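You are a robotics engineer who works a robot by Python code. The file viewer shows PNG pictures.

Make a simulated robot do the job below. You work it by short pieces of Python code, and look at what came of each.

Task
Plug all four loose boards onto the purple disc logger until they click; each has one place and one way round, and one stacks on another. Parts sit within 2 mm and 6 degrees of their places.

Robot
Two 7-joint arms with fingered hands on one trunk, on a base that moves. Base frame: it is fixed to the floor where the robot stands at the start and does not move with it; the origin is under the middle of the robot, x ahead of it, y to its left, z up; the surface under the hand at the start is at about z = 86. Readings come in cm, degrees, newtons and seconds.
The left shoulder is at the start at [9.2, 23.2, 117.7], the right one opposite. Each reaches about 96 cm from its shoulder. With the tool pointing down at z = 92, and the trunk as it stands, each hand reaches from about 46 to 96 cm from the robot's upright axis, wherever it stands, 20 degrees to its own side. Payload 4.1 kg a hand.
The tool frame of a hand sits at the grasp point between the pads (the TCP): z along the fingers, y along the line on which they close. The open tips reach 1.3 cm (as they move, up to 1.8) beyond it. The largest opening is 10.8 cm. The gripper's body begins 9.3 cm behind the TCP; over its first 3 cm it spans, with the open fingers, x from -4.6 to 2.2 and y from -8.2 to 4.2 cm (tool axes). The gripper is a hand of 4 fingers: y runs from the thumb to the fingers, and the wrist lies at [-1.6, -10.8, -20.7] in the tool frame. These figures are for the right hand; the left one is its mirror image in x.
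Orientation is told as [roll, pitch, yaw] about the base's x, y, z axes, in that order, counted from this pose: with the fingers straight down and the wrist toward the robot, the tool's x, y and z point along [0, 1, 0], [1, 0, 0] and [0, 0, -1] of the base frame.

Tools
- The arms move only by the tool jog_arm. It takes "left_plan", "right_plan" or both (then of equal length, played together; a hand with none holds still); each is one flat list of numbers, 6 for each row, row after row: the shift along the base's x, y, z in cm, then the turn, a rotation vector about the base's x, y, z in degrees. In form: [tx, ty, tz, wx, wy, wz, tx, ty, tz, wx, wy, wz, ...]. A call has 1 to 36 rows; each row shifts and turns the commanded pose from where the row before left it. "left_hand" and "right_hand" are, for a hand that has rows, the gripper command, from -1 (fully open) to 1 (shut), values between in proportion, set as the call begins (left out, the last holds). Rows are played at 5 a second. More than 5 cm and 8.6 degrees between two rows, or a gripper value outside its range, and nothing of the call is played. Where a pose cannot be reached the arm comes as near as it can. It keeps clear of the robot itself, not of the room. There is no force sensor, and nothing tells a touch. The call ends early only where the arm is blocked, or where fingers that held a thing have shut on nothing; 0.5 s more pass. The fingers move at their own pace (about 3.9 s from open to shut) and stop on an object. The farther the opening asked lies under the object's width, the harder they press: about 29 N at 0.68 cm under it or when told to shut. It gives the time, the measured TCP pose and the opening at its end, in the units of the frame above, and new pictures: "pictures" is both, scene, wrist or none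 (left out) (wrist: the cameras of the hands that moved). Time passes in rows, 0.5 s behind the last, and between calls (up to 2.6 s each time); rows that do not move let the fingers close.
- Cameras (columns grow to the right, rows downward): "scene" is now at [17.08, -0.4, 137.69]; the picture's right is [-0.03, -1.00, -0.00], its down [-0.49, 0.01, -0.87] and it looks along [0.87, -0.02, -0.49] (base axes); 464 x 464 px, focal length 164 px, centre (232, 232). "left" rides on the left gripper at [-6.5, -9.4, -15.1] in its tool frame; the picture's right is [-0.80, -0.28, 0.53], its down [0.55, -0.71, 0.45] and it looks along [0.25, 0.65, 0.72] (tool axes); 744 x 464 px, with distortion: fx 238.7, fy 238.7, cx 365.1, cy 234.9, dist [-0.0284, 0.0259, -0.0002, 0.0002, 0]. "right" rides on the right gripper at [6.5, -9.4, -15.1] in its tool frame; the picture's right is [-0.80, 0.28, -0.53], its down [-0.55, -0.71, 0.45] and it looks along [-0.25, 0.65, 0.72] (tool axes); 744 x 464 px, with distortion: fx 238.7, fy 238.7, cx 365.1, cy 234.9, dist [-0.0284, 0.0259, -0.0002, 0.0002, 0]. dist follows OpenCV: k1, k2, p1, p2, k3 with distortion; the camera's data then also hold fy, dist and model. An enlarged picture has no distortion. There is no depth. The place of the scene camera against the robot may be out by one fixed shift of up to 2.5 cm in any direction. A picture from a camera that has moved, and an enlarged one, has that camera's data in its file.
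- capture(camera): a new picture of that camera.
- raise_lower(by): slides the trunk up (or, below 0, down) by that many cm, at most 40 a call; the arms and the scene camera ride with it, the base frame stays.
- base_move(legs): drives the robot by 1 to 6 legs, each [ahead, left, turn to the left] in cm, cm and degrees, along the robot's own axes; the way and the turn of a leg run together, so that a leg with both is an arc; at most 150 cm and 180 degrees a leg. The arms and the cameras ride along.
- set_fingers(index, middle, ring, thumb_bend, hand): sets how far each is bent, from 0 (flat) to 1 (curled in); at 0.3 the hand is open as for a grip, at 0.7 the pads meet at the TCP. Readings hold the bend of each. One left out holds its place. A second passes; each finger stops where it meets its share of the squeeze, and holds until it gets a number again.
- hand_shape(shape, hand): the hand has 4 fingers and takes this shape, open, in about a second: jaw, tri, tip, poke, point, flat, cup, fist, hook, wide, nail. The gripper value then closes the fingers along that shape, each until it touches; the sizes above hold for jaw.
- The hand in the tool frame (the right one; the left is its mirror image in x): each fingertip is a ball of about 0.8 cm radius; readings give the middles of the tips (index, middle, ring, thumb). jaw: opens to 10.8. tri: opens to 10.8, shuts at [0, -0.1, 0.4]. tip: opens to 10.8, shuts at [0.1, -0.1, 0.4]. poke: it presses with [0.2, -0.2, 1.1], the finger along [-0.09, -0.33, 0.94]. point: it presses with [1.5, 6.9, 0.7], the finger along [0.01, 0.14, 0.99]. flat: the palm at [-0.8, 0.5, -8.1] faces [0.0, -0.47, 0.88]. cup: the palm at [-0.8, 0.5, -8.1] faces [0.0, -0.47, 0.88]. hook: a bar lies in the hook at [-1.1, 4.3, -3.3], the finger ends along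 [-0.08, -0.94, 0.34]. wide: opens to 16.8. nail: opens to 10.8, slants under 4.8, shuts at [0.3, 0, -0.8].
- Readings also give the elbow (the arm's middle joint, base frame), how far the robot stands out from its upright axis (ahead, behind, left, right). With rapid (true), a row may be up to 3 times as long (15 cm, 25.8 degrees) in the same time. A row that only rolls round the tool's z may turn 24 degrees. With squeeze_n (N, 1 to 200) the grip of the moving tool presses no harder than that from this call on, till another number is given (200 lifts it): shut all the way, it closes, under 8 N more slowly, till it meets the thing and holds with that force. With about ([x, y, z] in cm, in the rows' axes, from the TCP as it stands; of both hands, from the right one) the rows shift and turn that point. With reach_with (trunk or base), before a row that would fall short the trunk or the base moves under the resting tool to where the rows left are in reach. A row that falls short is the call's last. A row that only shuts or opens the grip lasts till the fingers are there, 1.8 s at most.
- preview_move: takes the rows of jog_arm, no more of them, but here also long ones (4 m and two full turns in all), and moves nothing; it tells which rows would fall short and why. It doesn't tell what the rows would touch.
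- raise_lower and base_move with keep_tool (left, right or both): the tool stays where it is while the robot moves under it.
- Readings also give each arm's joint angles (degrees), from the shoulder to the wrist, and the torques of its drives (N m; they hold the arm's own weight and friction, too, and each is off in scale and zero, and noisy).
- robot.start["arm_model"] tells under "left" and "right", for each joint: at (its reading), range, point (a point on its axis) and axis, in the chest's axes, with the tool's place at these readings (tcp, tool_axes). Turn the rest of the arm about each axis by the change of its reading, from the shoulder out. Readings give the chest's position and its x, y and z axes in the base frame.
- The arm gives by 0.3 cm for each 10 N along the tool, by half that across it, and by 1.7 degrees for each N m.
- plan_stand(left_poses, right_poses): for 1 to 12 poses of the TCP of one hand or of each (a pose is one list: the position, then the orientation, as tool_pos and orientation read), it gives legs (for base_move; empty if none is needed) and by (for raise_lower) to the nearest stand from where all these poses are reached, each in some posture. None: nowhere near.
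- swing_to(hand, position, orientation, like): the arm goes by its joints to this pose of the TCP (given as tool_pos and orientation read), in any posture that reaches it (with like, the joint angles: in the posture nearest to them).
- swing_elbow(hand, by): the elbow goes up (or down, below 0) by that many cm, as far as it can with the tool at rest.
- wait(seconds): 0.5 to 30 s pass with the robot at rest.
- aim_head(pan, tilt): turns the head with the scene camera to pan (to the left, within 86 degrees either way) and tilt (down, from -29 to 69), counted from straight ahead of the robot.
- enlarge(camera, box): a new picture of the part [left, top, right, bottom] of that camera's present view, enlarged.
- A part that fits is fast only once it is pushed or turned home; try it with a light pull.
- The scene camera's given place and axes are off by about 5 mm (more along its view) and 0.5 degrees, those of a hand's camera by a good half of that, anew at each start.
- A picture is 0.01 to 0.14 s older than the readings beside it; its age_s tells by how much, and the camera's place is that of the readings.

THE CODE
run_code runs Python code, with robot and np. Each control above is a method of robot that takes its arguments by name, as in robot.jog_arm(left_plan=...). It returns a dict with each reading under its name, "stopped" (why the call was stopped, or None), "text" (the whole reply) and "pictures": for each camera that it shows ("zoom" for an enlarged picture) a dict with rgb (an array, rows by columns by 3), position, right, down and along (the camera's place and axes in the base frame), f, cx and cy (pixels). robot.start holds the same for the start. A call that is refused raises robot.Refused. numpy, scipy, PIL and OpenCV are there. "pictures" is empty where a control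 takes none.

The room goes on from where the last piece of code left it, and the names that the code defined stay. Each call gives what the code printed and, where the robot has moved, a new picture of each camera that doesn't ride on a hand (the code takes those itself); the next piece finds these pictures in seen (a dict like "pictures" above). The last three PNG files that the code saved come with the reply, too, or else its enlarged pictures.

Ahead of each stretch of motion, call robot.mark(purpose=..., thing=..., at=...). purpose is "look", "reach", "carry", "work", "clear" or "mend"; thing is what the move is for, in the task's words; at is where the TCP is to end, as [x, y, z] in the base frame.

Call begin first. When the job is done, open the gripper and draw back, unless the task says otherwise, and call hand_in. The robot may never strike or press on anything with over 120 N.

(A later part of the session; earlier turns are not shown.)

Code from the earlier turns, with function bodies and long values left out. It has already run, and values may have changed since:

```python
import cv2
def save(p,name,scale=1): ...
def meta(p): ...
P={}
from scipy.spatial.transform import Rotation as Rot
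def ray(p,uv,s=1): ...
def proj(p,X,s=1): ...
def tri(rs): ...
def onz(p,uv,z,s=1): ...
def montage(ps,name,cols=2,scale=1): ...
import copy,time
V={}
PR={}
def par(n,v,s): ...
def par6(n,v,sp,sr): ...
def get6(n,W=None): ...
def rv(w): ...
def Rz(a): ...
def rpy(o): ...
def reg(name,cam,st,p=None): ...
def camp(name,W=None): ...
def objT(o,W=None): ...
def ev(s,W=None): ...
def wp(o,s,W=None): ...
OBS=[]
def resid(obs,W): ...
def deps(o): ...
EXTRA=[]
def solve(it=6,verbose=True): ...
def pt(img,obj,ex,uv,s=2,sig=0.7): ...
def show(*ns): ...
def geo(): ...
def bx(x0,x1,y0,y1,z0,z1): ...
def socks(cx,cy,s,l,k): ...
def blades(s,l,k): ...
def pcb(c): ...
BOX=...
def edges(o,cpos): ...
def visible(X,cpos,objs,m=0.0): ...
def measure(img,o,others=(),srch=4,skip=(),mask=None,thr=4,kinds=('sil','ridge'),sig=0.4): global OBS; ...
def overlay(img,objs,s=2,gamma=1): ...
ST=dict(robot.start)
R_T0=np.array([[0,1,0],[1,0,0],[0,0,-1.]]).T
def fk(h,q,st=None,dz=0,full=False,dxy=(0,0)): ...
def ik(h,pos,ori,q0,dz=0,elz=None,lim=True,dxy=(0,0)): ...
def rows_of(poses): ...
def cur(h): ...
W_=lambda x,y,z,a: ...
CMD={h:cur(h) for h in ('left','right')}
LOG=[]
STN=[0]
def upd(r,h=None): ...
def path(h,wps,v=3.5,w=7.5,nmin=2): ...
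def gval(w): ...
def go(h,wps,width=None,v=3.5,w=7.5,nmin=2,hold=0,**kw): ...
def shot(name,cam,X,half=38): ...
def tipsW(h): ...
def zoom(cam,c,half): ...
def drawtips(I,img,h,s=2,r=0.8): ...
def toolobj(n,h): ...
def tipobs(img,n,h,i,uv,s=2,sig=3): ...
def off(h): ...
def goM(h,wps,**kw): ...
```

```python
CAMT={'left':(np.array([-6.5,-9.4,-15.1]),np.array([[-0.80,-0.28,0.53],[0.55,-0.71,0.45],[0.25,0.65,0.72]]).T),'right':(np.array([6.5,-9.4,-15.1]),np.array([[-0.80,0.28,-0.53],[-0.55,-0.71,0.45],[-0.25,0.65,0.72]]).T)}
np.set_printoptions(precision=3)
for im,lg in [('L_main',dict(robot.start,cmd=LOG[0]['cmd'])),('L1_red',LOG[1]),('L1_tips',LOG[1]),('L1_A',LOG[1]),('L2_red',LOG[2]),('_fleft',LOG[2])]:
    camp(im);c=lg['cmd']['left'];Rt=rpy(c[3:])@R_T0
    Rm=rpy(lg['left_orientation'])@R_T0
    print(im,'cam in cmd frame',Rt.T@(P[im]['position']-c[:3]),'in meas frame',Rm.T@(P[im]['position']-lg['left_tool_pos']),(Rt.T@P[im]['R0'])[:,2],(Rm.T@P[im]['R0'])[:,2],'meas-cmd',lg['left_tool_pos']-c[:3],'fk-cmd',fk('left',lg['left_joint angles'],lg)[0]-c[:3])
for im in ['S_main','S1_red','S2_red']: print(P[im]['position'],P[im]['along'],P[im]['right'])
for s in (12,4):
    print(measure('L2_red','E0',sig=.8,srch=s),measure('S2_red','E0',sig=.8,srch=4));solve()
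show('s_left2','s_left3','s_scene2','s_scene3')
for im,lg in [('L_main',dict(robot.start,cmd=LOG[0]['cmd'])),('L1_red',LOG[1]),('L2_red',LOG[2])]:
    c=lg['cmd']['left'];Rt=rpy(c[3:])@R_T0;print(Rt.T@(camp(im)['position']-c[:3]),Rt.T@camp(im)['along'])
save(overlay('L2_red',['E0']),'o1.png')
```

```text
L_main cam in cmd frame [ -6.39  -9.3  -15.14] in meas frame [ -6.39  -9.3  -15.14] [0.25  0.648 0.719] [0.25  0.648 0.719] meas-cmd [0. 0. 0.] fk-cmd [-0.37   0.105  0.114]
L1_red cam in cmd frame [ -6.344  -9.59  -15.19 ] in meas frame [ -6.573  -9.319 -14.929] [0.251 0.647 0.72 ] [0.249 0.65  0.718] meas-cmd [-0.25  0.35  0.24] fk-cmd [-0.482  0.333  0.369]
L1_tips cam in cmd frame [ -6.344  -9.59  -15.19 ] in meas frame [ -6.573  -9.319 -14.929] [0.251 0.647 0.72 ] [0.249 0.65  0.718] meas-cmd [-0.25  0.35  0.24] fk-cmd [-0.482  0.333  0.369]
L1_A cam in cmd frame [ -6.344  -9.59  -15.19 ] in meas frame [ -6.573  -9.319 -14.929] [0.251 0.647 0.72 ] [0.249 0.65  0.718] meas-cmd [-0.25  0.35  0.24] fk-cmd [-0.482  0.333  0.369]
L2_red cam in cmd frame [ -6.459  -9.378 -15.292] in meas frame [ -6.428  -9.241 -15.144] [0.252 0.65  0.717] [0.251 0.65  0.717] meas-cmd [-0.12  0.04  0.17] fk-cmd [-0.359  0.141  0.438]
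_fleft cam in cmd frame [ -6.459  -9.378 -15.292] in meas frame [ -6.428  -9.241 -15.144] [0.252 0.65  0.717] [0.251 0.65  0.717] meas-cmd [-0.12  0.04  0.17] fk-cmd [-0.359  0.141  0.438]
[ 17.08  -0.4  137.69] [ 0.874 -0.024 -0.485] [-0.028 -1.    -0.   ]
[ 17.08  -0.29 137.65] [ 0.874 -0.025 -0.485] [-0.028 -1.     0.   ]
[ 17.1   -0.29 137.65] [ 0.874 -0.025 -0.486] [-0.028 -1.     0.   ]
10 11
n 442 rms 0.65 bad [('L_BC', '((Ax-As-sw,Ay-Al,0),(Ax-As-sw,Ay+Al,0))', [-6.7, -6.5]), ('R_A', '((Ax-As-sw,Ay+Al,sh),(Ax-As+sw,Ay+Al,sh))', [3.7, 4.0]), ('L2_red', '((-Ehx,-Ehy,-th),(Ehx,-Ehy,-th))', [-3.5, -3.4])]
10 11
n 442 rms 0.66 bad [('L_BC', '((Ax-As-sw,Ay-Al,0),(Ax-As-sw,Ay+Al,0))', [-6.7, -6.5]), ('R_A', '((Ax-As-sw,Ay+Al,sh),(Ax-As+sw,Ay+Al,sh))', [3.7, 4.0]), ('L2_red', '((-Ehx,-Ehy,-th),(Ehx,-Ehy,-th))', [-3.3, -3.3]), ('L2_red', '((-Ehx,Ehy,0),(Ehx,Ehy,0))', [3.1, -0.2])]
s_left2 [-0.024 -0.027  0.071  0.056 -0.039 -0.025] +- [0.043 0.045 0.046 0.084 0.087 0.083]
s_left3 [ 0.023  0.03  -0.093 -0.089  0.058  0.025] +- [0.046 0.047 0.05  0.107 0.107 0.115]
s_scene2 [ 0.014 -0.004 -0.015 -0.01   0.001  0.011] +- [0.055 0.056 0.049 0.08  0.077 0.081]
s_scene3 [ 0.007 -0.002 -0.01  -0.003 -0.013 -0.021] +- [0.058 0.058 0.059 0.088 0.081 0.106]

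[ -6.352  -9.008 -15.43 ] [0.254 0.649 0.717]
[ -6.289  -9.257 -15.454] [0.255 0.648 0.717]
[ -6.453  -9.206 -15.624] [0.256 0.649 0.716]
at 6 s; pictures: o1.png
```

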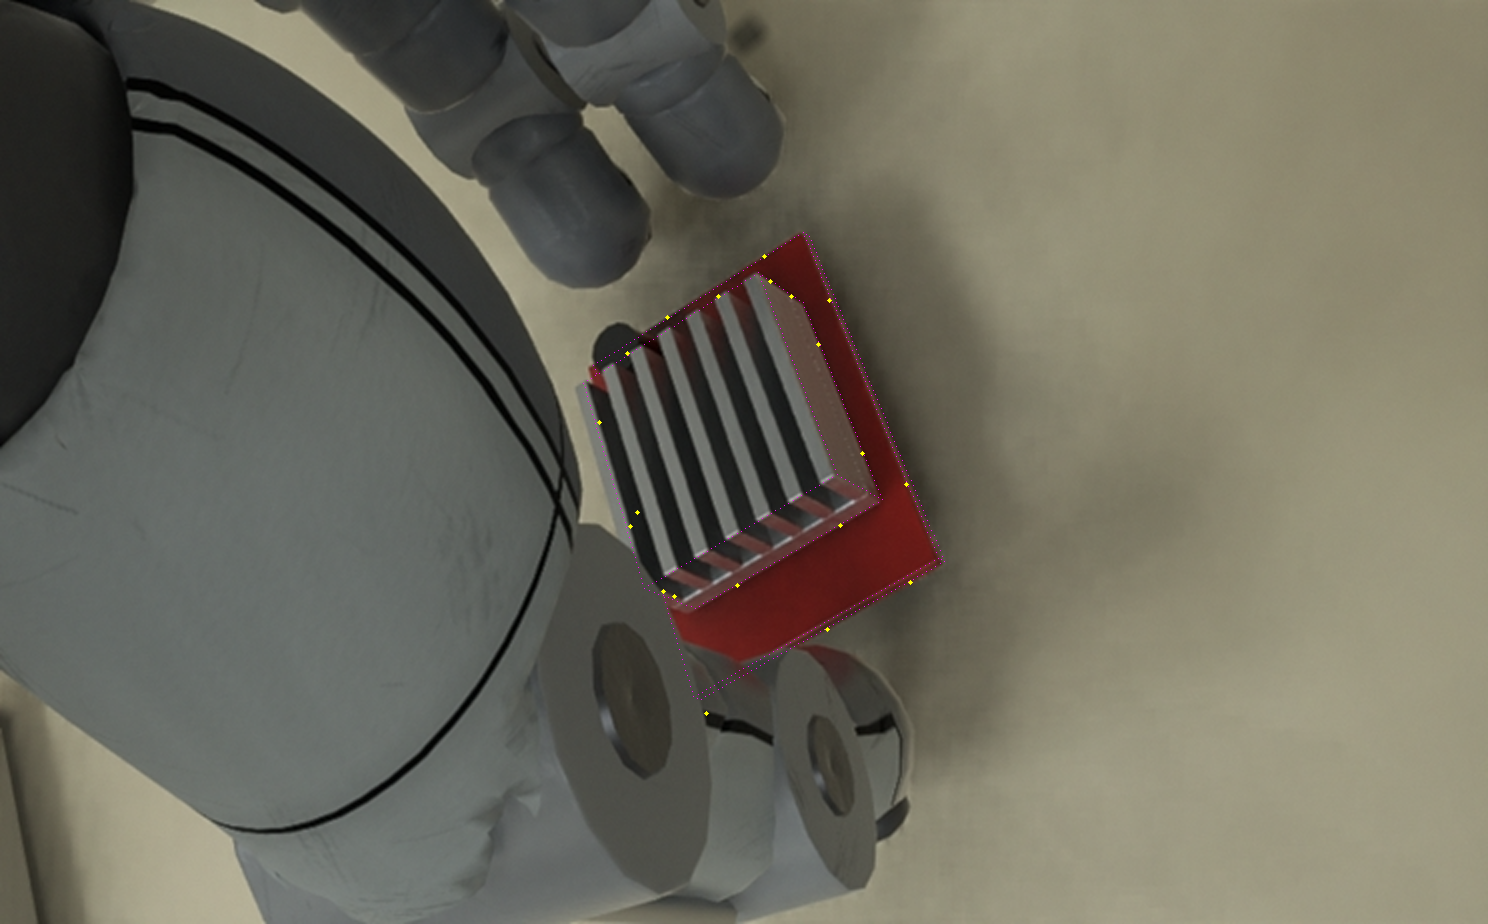

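```python
import inspect
from scipy.ndimage import gaussian_filter
np.set_printoptions(precision=2)
def reg(name,cam,st,p=None):
    if p is not None: P[name]=p
    P[name]['cam']=cam;P[name]['st']=f'{cam}{st}'
    par6('s_'+P[name]['st'],[0]*6,0.06 if cam=='scene' else 0.1,0.08 if cam=='scene' else 0.15)
for n in PR:
    if n.startswith('s_left') or n.startswith('s_right'): PR[n]=(0,0.1 if int(n[-1])<3 else .15)
def coarse(img,o,others=(),rng=20,mask=None):
    c=camp(img);I=np.sqrt(np.asarray(P[img]['rgb'],float)*128);H,Wd=I.shape[:2]
    gx=gaussian_filter(I,(1,1,0),order=(0,1,0));gy=gaussian_filter(I,(1,1,0),order=(1,0,0));pts=[];ns=[]
    for bn,kind,ex in edges(o,c['position']):
        E=wp(o,ex);q=proj(c,E);Ln=np.hypot(*(q[1]-q[0]))
        if Ln<8 or ((E-c['position'])@c['along']).min()<1: continue
        X=E[0]+np.linspace(.05,.95,int(min(40,Ln/5))+1)[:,None]*(E[1]-E[0]);uv=proj(c,X)
        ok=visible(X,c['position'],[o,*others])&(uv[:,0]>0)&(uv[:,0]<Wd)&(uv[:,1]>0)&(uv[:,1]<H)
        if mask is not None: ok&=mask(uv)
        d=(q[1]-q[0])/Ln;pts+=list(uv[ok]);ns+=[[-d[1],d[0]]]*ok.sum()
    if not pts: return np.zeros(2)
    pts=np.array(pts).astype(int);ns=np.array(ns);best=(-1,0,0)
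    for du in range(-rng,rng+1):
        for dv in range(-rng,rng+1):
            u=np.clip(pts[:,0]+du,0,Wd-1);v=np.clip(pts[:,1]+dv,0,H-1)
            s=np.minimum(np.linalg.norm(gx[v,u]*ns[:,:1]+gy[v,u]*ns[:,1:],axis=1),18).sum()
            if s>best[0]: best=(s,du,dv)
    return np.array(best[1:],float)
def esig(img,o):
    c=camp(img);return float(np.hypot(.4,.012*c['f']/((get6(o)[:3]-c['position'])@c['along'])))
def meas2(img,o,others=(),rng=0,mask=None,**kw):
    d=coarse(img,o,others,rng,mask) if rng else np.zeros(2)
    p=P[img];p['cx']+=d[0];p['cy']+=d[1]
    if o=='M' and p['cam']=='scene': kw.setdefault('skip',[k for k in BOX['M'] if k!='pcb'])
    try: n=measure(img,o,others,mask=mask,sig=esig(img,o),**kw)
    finally: p['cx']-=d[0];p['cy']-=d[1]
    return n,d.tolist()
def prune(t=3.5):
    r=np.abs(resid(OBS,V)).max(1);OBS[:]=[o for o,x in zip(OBS,r) if x<t or o['kind']=='pt']
# camera mount (nominal) from the reported data
def orth(A): U,_,Vt=np.linalg.svd(A);return U@Vt
Ml=orth(sum((rpy(lg['left_orientation'])@R_T0).T@P[im]['R0'] for im,lg in [('L_main',robot.start),('L1_red',LOG[1]),('L2_red',LOG[2])]))
Mr=np.diag([-1,1,1])@Ml@np.diag([-1,1,1])
CAMT={'left':(np.array([-6.47,-9.35,-15.1]),Ml),'right':(np.array([6.47,-9.35,-15.1]),Mr)}
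def toolv(img,W=None):
    W=W or V;p=P[img];camp(img);e=get6('s_'+p['st'],W);Rt=p['R0']@rv(e[3:])@CAMT[p['cam']][1].T
    return p['position']+p['R0']@e[:3]-Rt@CAMT[p['cam']][0],Rt@R_T0.T
def toolobj(n,h,img,c=None):
    c=cur(h) if c is None else c;Rm=rpy(c[3:]);w=np.degrees(Rot.from_matrix(Rm@Rz(-c[5])).as_rotvec())
    for i in range(6): V.pop(f'{n}.{i}',None)
    par6(n,[*c[:3],w[0],w[1],c[5]],0.12,0.15)
    def fn(W):
        t,Rm=toolv(img,W);R2,t2=objT(n,W);return np.r_[(t-t2)/.005,np.degrees(Rot.from_matrix(Rm@R2.T).as_rotvec())/.02]
    EXTRA.append(([f'{b}.{i}' for b in (n,'s_'+P[img]['st']) for i in range(6)],fn));TOOL[h]=n
TOOL={}
def tipsW(h): return wp(TOOL[h],np.array(ST[h+'_fingertips'])@R_T0.T)
toolobj('T0','left','L_main',np.r_[robot.start['left_tool_pos'],robot.start['left_orientation']])
toolobj('TR0','right','R_main',np.r_[robot.start['right_tool_pos'],robot.start['right_orientation']])
toolobj('T1','left','L1_red',np.r_[LOG[1]['left_tool_pos'],LOG[1]['left_orientation']]);toolobj('T2','left','L2_red')
print(meas2('L2_red','E0',rng=10,srch=3),meas2('S2_red','E0',rng=5,srch=3));t0=time.time();solve();prune();meas2('L2_red','E0',srch=3);solve();print(time.time()-t0)
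show('E0','M','T0','T1','T2');print(get6('T1')-LOG[1]['cmd']['left'],get6('T2')-CMD['left'])
def loc(o,X): Rm,t=objT(o);return (X-t)@Rm
print(loc('E0',tipsW('left')))
save(drawtips(overlay('L2_red',['E0']),'L2_red','left'),'o1.png');save(drawtips(overlay('S2_red',['E0']),'S2_red','left'),'o2.png')
```

```text
(10, [0.0, 0.0]) (10, [-1.0, 1.0])
n 441 rms 0.67 bad [('L_BC', '((Ax-As-sw,Ay-Al,0),(Ax-As-sw,Ay+Al,0))', [-6.6, -6.5]), ('R_A', '((Ax-As-sw,Ay+Al,sh),(Ax-As+sw,Ay+Al,sh))', [3.6, 4.0]), ('L2_red', '((-Ehx,-Ehy,-th),(Ehx,-Ehy,-th))', [-3.4, -3.4])]
n 439 rms 0.55 bad [('L2_red', '((-Ehx,-Ehy,-th),(Ehx,-Ehy,-th))', [-1.6, -3.6])]
1.7445998191833496
E0 [ 64.13  35.28  86.84   0.    -0.   -15.64] +- [0.12 0.08 0.13 0.02 0.02 0.21]
M [66.68  0.67 88.04 -0.   -0.   -5.33] +- [0.13 0.09 0.13 0.02 0.02 0.15]
T0 [ 46.58  14.3  118.48   0.07   0.06   0.01] +- [0.06 0.06 0.06 0.08 0.08 0.08]
T1 [ 63.98  35.57  92.57   0.06   0.1  -15.28] +- [0.05 0.05 0.05 0.08 0.08 0.08]
T2 [ 64.13  34.99  88.03   0.09  -0.19 -15.8 ] +- [0.05 0.05 0.06 0.1  0.1  0.1 ]

[-0.16  0.22  0.07  0.06  0.1   0.12] [-0.13  0.08  0.27  0.19  0.01 -0.1 ]
[[ 3.26 -1.14  0.79]
 [ 3.22  0.71  0.87]
 [-0.68  2.41  7.22]
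 [-3.18  0.07  0.84]]
at 6 s; pictures: o1.png, o2.png
```

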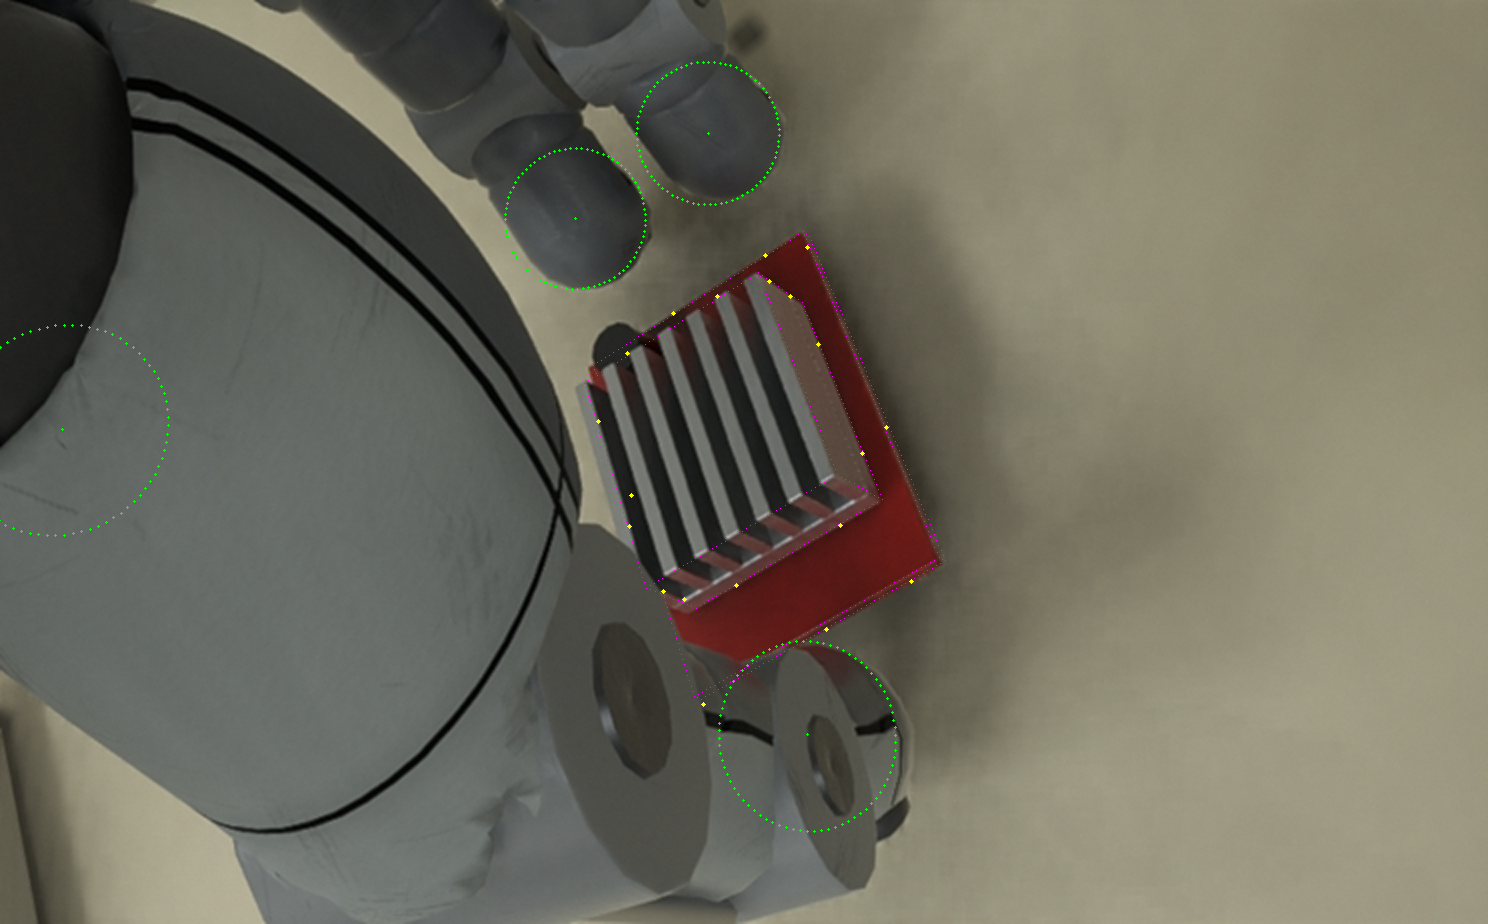

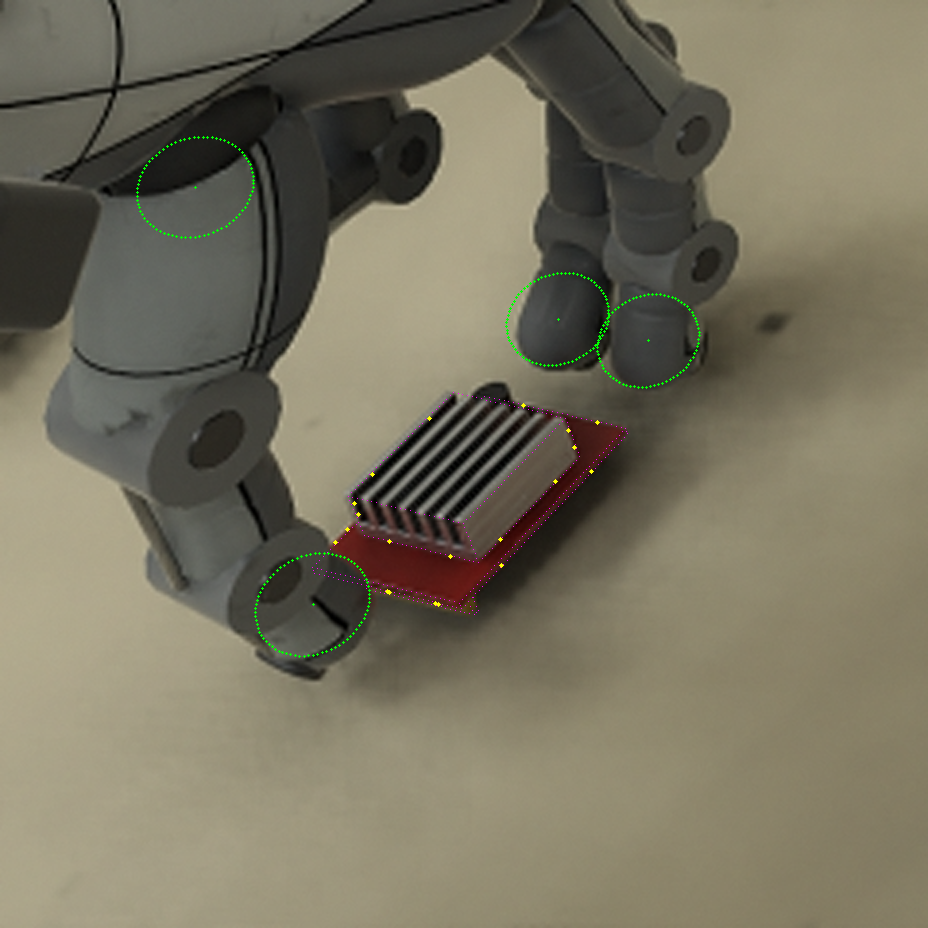

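```python
OBS[:]=[o for o in OBS if o['img']!='L2_red']
for ex,uv in {'(Ehx,Ehy,0)':(588,369),'(Ehx,-Ehy,0)':(801,233),'(-Ehx,-Ehy,0)':(937,559),'(Etx+Ethx,Ethy,Eth)':(576,386),'(Etx+Ethx,-Ethy,Eth)':(756,273),'(Etx-Ethx,-Ethy,Eth)':(834,476)}.items(): pt('L2_red','E0',ex,uv,2,1.0)
solve();meas2('L2_red','E0',srch=2.5);solve();show('E0','T1','T2')
tp=loc('E0',tipsW('left'));print(tp)
dz=0.10-tp[[0,1,3],2].mean();print(dz)
assert -0.8<dz<-0.4
def rel(h,d,a=(0,0,0),**kw): return go(h,[CMD[h]+np.r_[d,a]],**kw)
def grip(h,width=None,g=None,n=1,**kw):
    r=robot.jog_arm(**{h+'_plan':[0.]*6*n,h+'_hand':gval(width) if g is None else g},**kw);upd(r,h);return r
rel('left',[0.02,0.1,dz],v=.5)
grip('left',g=1,n=3,squeeze_n=12)
def look(h,tag,X,half=60,shalf=20):
    H=h[0].upper();shot(f'{H}{tag}',h,X,half);shot(f'S{tag}','scene',X,shalf);toolobj(f'T{tag}',h,f'{H}{tag}')
look('left',3,get6('E0')[:3]+[0,0,.5])
save(overlay('L3',['E0']),'o1.png');save(overlay('S3',['E0']),'o2.png')
```

```text
n 435 rms 0.51 bad []
n 443 rms 0.52 bad [('S2_red', '((Etx-Ethx,Ethy,Eth),(Etx+Ethx,Ethy,Eth))', [3.0, 3.5])]
E0 [ 64.1   35.28  86.9   -0.     0.   -15.67] +- [0.12 0.08 0.13 0.02 0.02 0.2 ]
T1 [ 63.94  35.58  92.64   0.07   0.13 -15.28] +- [0.05 0.05 0.05 0.08 0.08 0.08]
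T2 [ 64.19  34.98  87.92   0.05  -0.23 -15.8 ] +- [0.05 0.05 0.06 0.1  0.1  0.1 ]

[[ 3.35 -1.13  0.62]
 [ 3.31  0.72  0.7 ]
 [-0.6   2.43  7.04]
 [-3.09  0.07  0.67]]
-0.5647915836325326
t 7.1 stopped None | cmd [ 64.28  35.01  87.2   -0.1   -0.2  -15.7 ] meas [ 64.08  35.27  87.39   0.1   -0.2  -15.8 ] w 4.89
 tips [[-0.86, 3.18, 0.41], [0.99, 3.14, 0.33], [2.7, -0.75, -6.02], [0.33, -3.26, 0.34]] bend [0.52, 0.52, 0.95, 0.52]
 q [50.9, 77.2, -55.8, 94.6, -103.5, 46.2, -163.2] tau [18.81, 13.71, 11.83, 1.27, 0.82, -0.69, -0.05] chest [0.44, 0.05, 115.29]
t 9.0 stopped None | cmd [ 64.28  35.01  87.2   -0.1   -0.2  -15.7 ] meas [ 64.1   35.29  87.48   0.1   -0.2  -15.8 ] w 3.48
 tips [[-0.9, 2.5, 0.33], [0.91, 2.49, 0.32], [2.69, -0.63, -6.89], [0.19, -2.61, 0.33]] bend [0.57, 0.57, 1.0, 0.57]
 q [51.1, 77.2, -55.7, 94.5, -103.4, 46.3, -163.3] tau [17.75, 13.25, 10.69, 1.02, 0.56, -0.32, -0.13] chest [0.4, 0.03, 115.3]
at 9 s; pictures: scene, o1.png, o2.png
```

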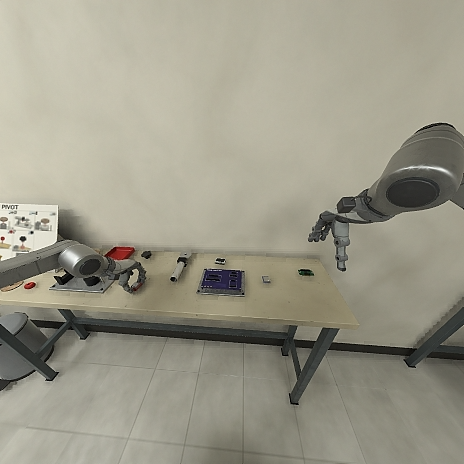

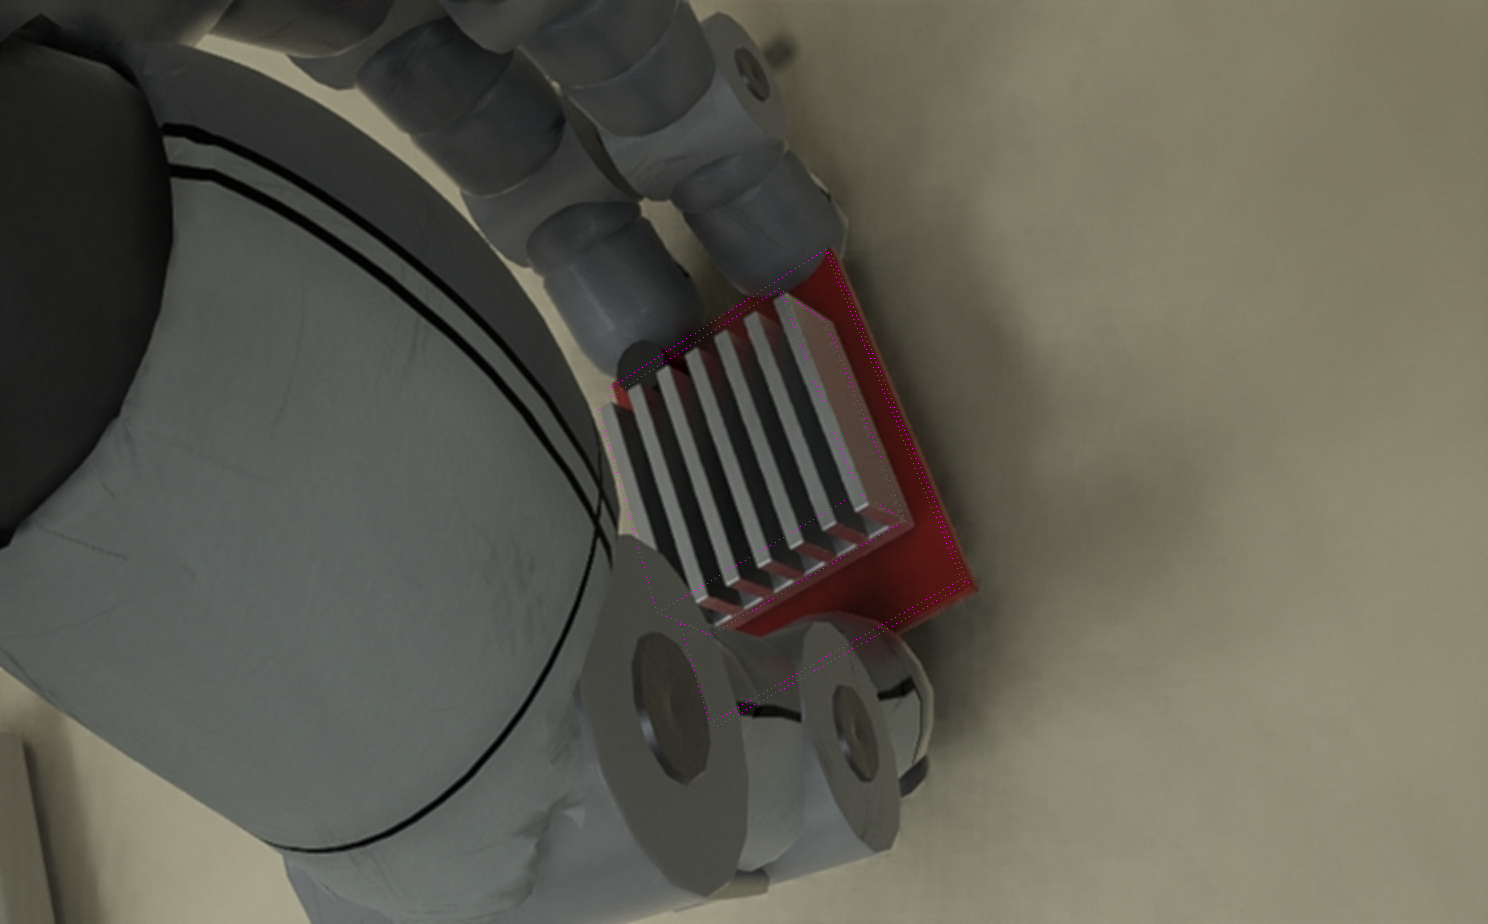

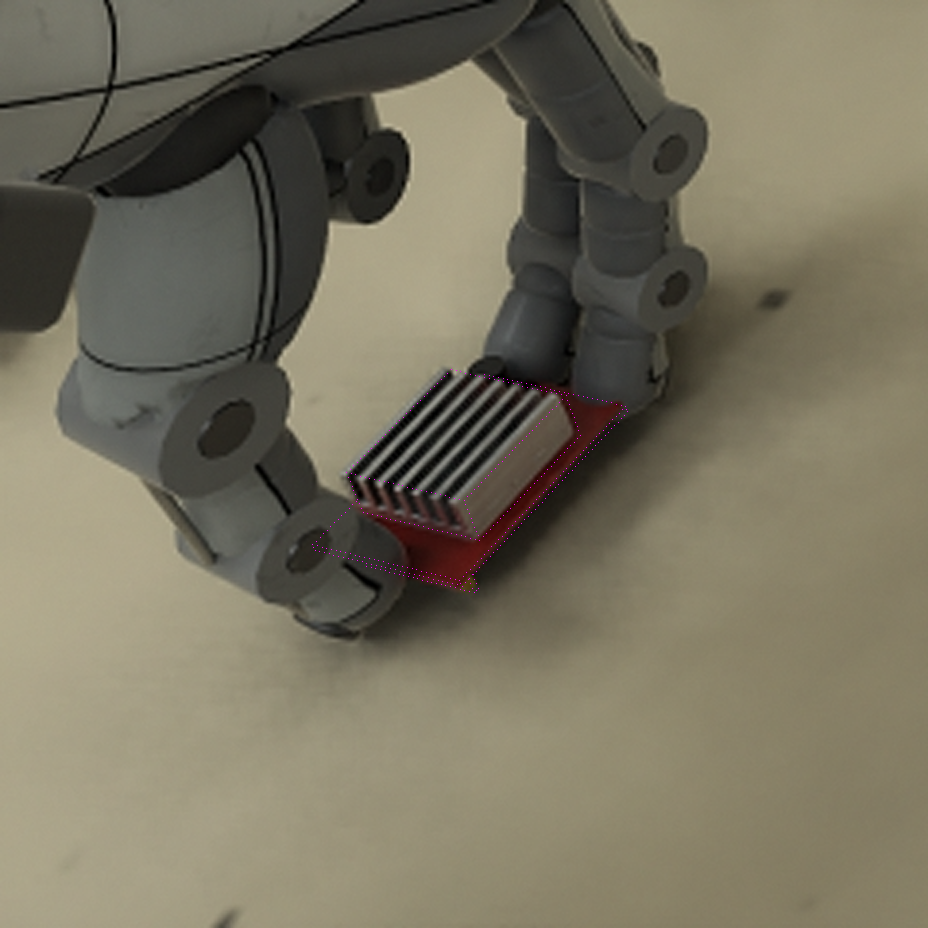

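```python
robot.mark(purpose='carry',thing='red board',at=[63.7,-3.8,89.5])
rel('left',[0,0,1.5],v=.6)
look('left',4,get6('E0')[:3]+[0,0,1.8])
def inst(n,src,d=(0,0,0,0,0,0),sp=1.,sr=(4,4,6)):
    for i in range(6): V.pop(f'{n}.{i}',None)
    par6(n,(get6(src) if isinstance(src,str) else np.array(src))+d,sp,sr)
inst('E4','E0',(0,0,1.3,0,0,0))
save(overlay('L4',['E4']),'o1.png');save(overlay('S4',['E4']),'o2.png')
```

```text
t 10.5 stopped None | cmd [ 64.28  35.01  88.7   -0.1   -0.2  -15.7 ] meas [ 64.21  35.11  88.92   0.1   -0.2  -15.8 ] w 2.16
 tips [[-0.75, 1.52, 0.34], [0.88, 1.61, 0.36], [2.72, -0.45, -6.94], [-0.11, -1.1, 0.1]] bend [0.66, 0.65, 1.0, 0.63]
 q [52.0, 78.0, -55.2, 95.1, -102.5, 47.5, -163.4] tau [18.56, 14.27, 11.78, 0.97, 0.77, -0.57, -0.09] chest [0.43, 0.05, 115.3]
at 11 s; pictures: scene, o1.png, o2.png
```

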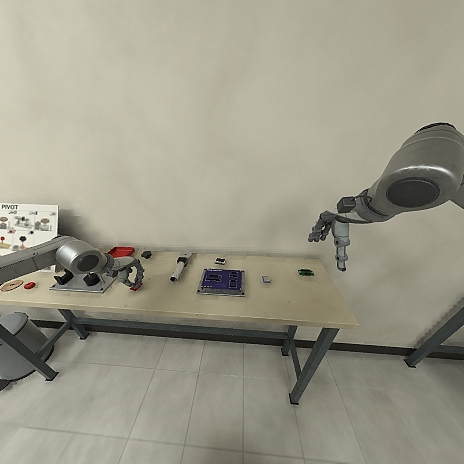

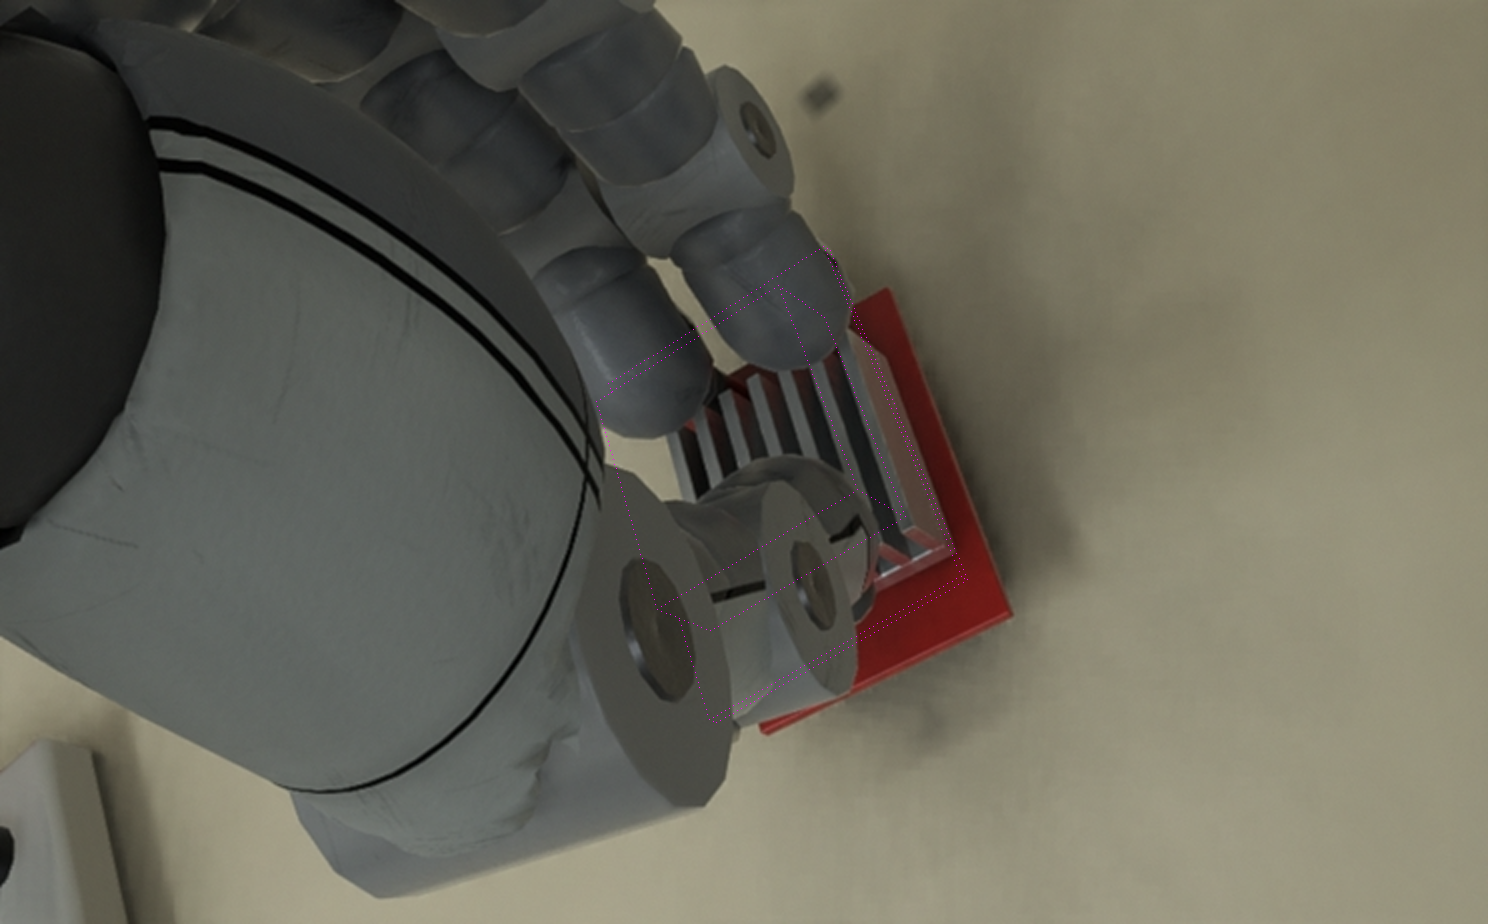

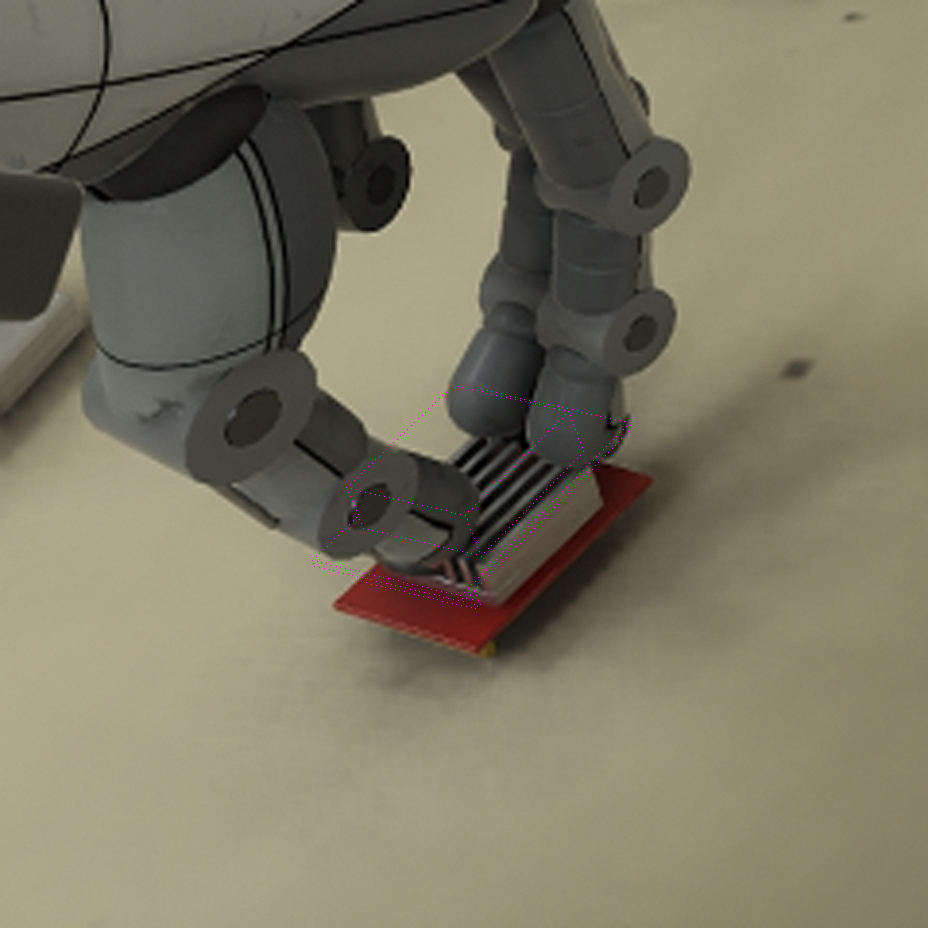

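```python
r=robot.capture(camera='left');print(r.keys());print(r['text'])
inst('E4','E0',sp=(.5,.5,.02),sr=(.05,.05,6))
print(meas2('L4','E4',rng=12,srch=3),meas2('S4','E4',rng=8,srch=3));solve();prune();solve();show('E0','E4','T3','T4')
STN[0]+=1
look('left',5,get6('E0')[:3]+[0,0,1.8])
save(drawtips(overlay('L5',['E4']),'L5','left'),'o1.png');save(overlay('S5',['E0']),'o2.png');save(drawtips(overlay('L4',['E4']),'L4','left'),'o3.png')
```

```text
dict_keys(['stopped', 'text', 'taken', 'pictures'])
taken
(6, [-1.0, -3.0]) (8, [1.0, -2.0])
n 457 rms 0.52 bad [('S2_red', '((Etx-Ethx,Ethy,Eth),(Etx+Ethx,Ethy,Eth))', [2.6, 3.0])]
n 457 rms 0.52 bad [('S2_red', '((Etx-Ethx,Ethy,Eth),(Etx+Ethx,Ethy,Eth))', [2.6, 3.0])]
E0 [ 64.07  35.26  86.94  -0.     0.   -15.66] +- [0.1  0.07 0.09 0.02 0.02 0.2 ]
E4 [ 64.2   35.27  86.9   -0.     0.   -18.33] +- [0.1  0.09 0.02 0.05 0.05 0.4 ]
T3 [ 64.12  35.2   87.48   0.1   -0.19 -15.8 ] +- [0.08 0.08 0.08 0.1  0.1  0.11]
T4 [ 64.22  35.17  88.87   0.08  -0.2  -15.8 ] +- [0.07 0.07 0.07 0.1  0.1  0.1 ]
at 11 s; pictures: o1.png, o2.png, o3.png
```

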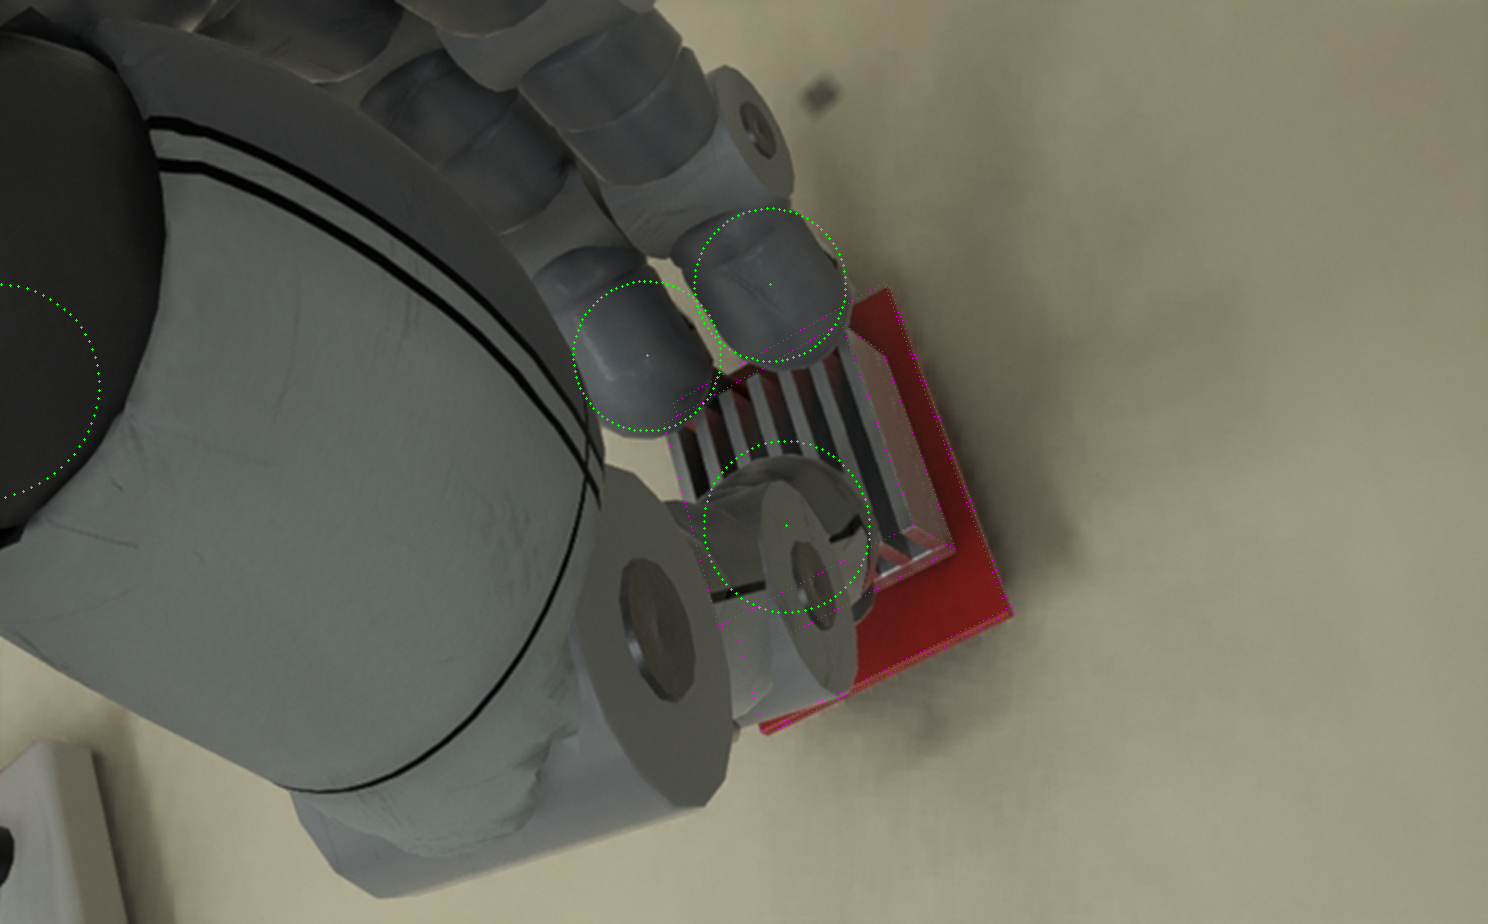

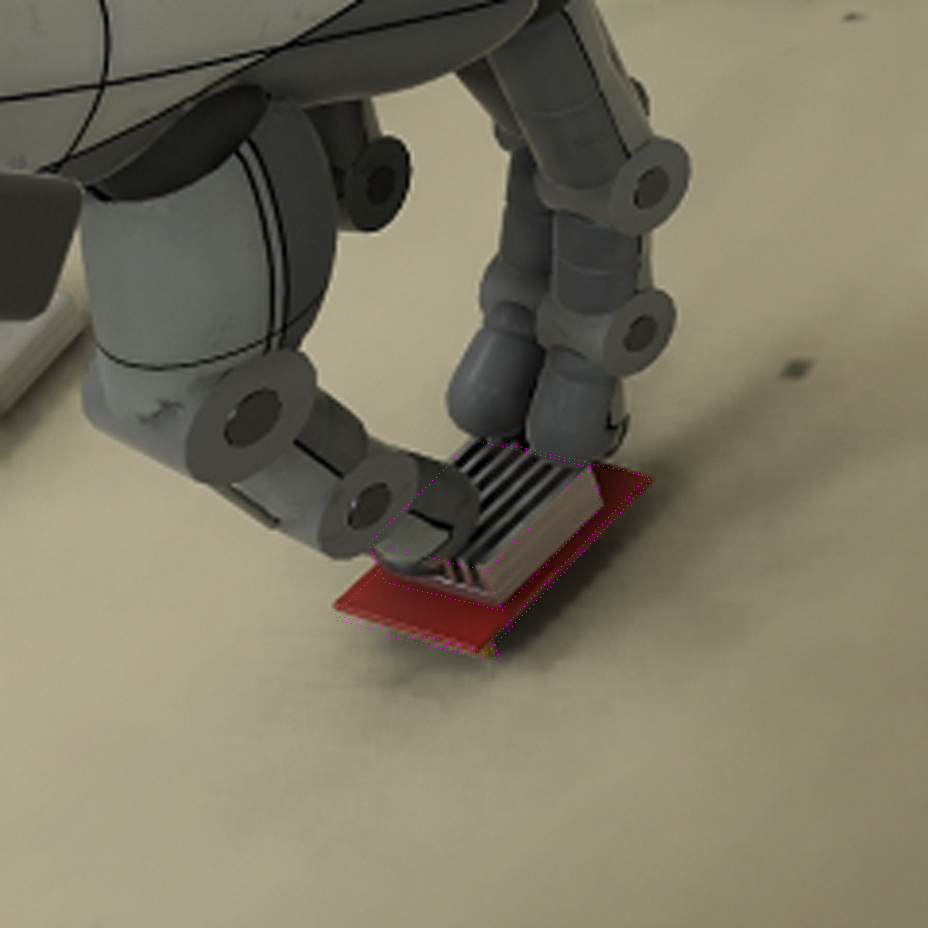

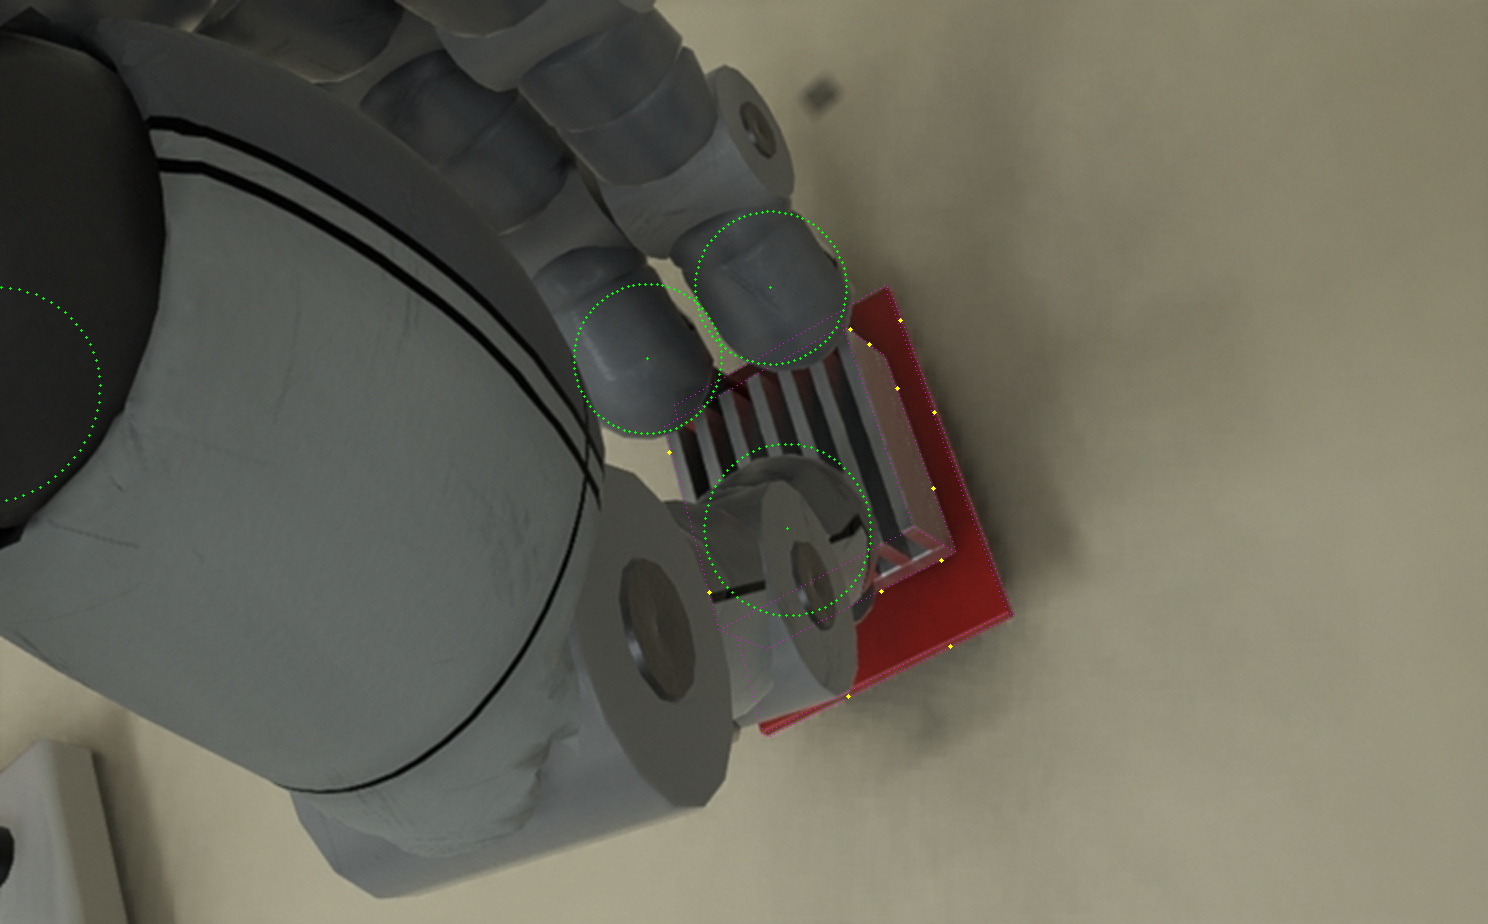

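```python
robot.mark(purpose='mend',thing='red board',at=[64.2,35.2,88.0])
def raw(h,steps,width=None,g=None,**kw):
    Q=[CMD[h].copy()]
    for s in steps: Q.append(Q[-1]+np.r_[s,np.zeros(6-len(s))])
    a={h+'_plan':rows_of(Q)}
    if width is not None: a[h+'_hand']=gval(width)
    if g is not None: a[h+'_hand']=g
    r=robot.jog_arm(**a,**kw);CMD[h]=Q[-1];upd(r,h);return r
raw('left',[[0,0,0],[0,0,0],[-.02,0,-.4,0,0,-1.3],[-.02,0,-.35,0,0,-1.2],[0,0,-.15]],width=3.5)
look('left',6,get6('E0')[:3]+[0,0,.8]);save(drawtips(overlay('L6',['E4']),'L6','left'),'o0.png')
grip('left',g=1,n=2,squeeze_n=9)
look('left',7,get6('E0')[:3]+[0,0,.8])
save(drawtips(overlay('L7',['E4']),'L7','left'),'o1.png');save(overlay('S7',['E4']),'o2.png')
```

```text
t 12.4 stopped None | cmd [ 64.24  35.01  87.8   -0.1   -0.2  -18.2 ] meas [ 64.13  35.32  87.98   0.2   -0.1  -17.9 ] w 3.58
 tips [[-0.86, 2.45, 0.38], [0.88, 2.49, 0.39], [2.8, -0.77, -6.01], [0.28, -2.59, 0.29]] bend [0.57, 0.57, 0.95, 0.56]
 q [50.9, 77.5, -55.4, 94.1, -100.7, 46.0, -167.5] tau [18.23, 14.74, 11.82, 0.96, 0.78, -0.68, -0.05] chest [0.44, 0.05, 115.29]
t 14.3 stopped None | cmd [ 64.24  35.01  87.8   -0.1   -0.2  -18.2 ] meas [ 64.11  35.31  88.12   0.1   -0.2  -17.9 ] w 2.38
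 tips [[-0.92, 1.63, 0.35], [0.95, 2.05, 0.48], [2.65, -0.69, -6.68], [0.09, -2.01, 0.24]] bend [0.62, 0.61, 0.99, 0.61]
 q [50.9, 77.6, -55.3, 94.1, -100.6, 46.0, -167.5] tau [17.2, 13.39, 10.6, 1.06, 0.62, -0.39, -0.13] chest [0.4, 0.04, 115.3]
at 14 s; pictures: scene, o0.png, o1.png, o2.png
```

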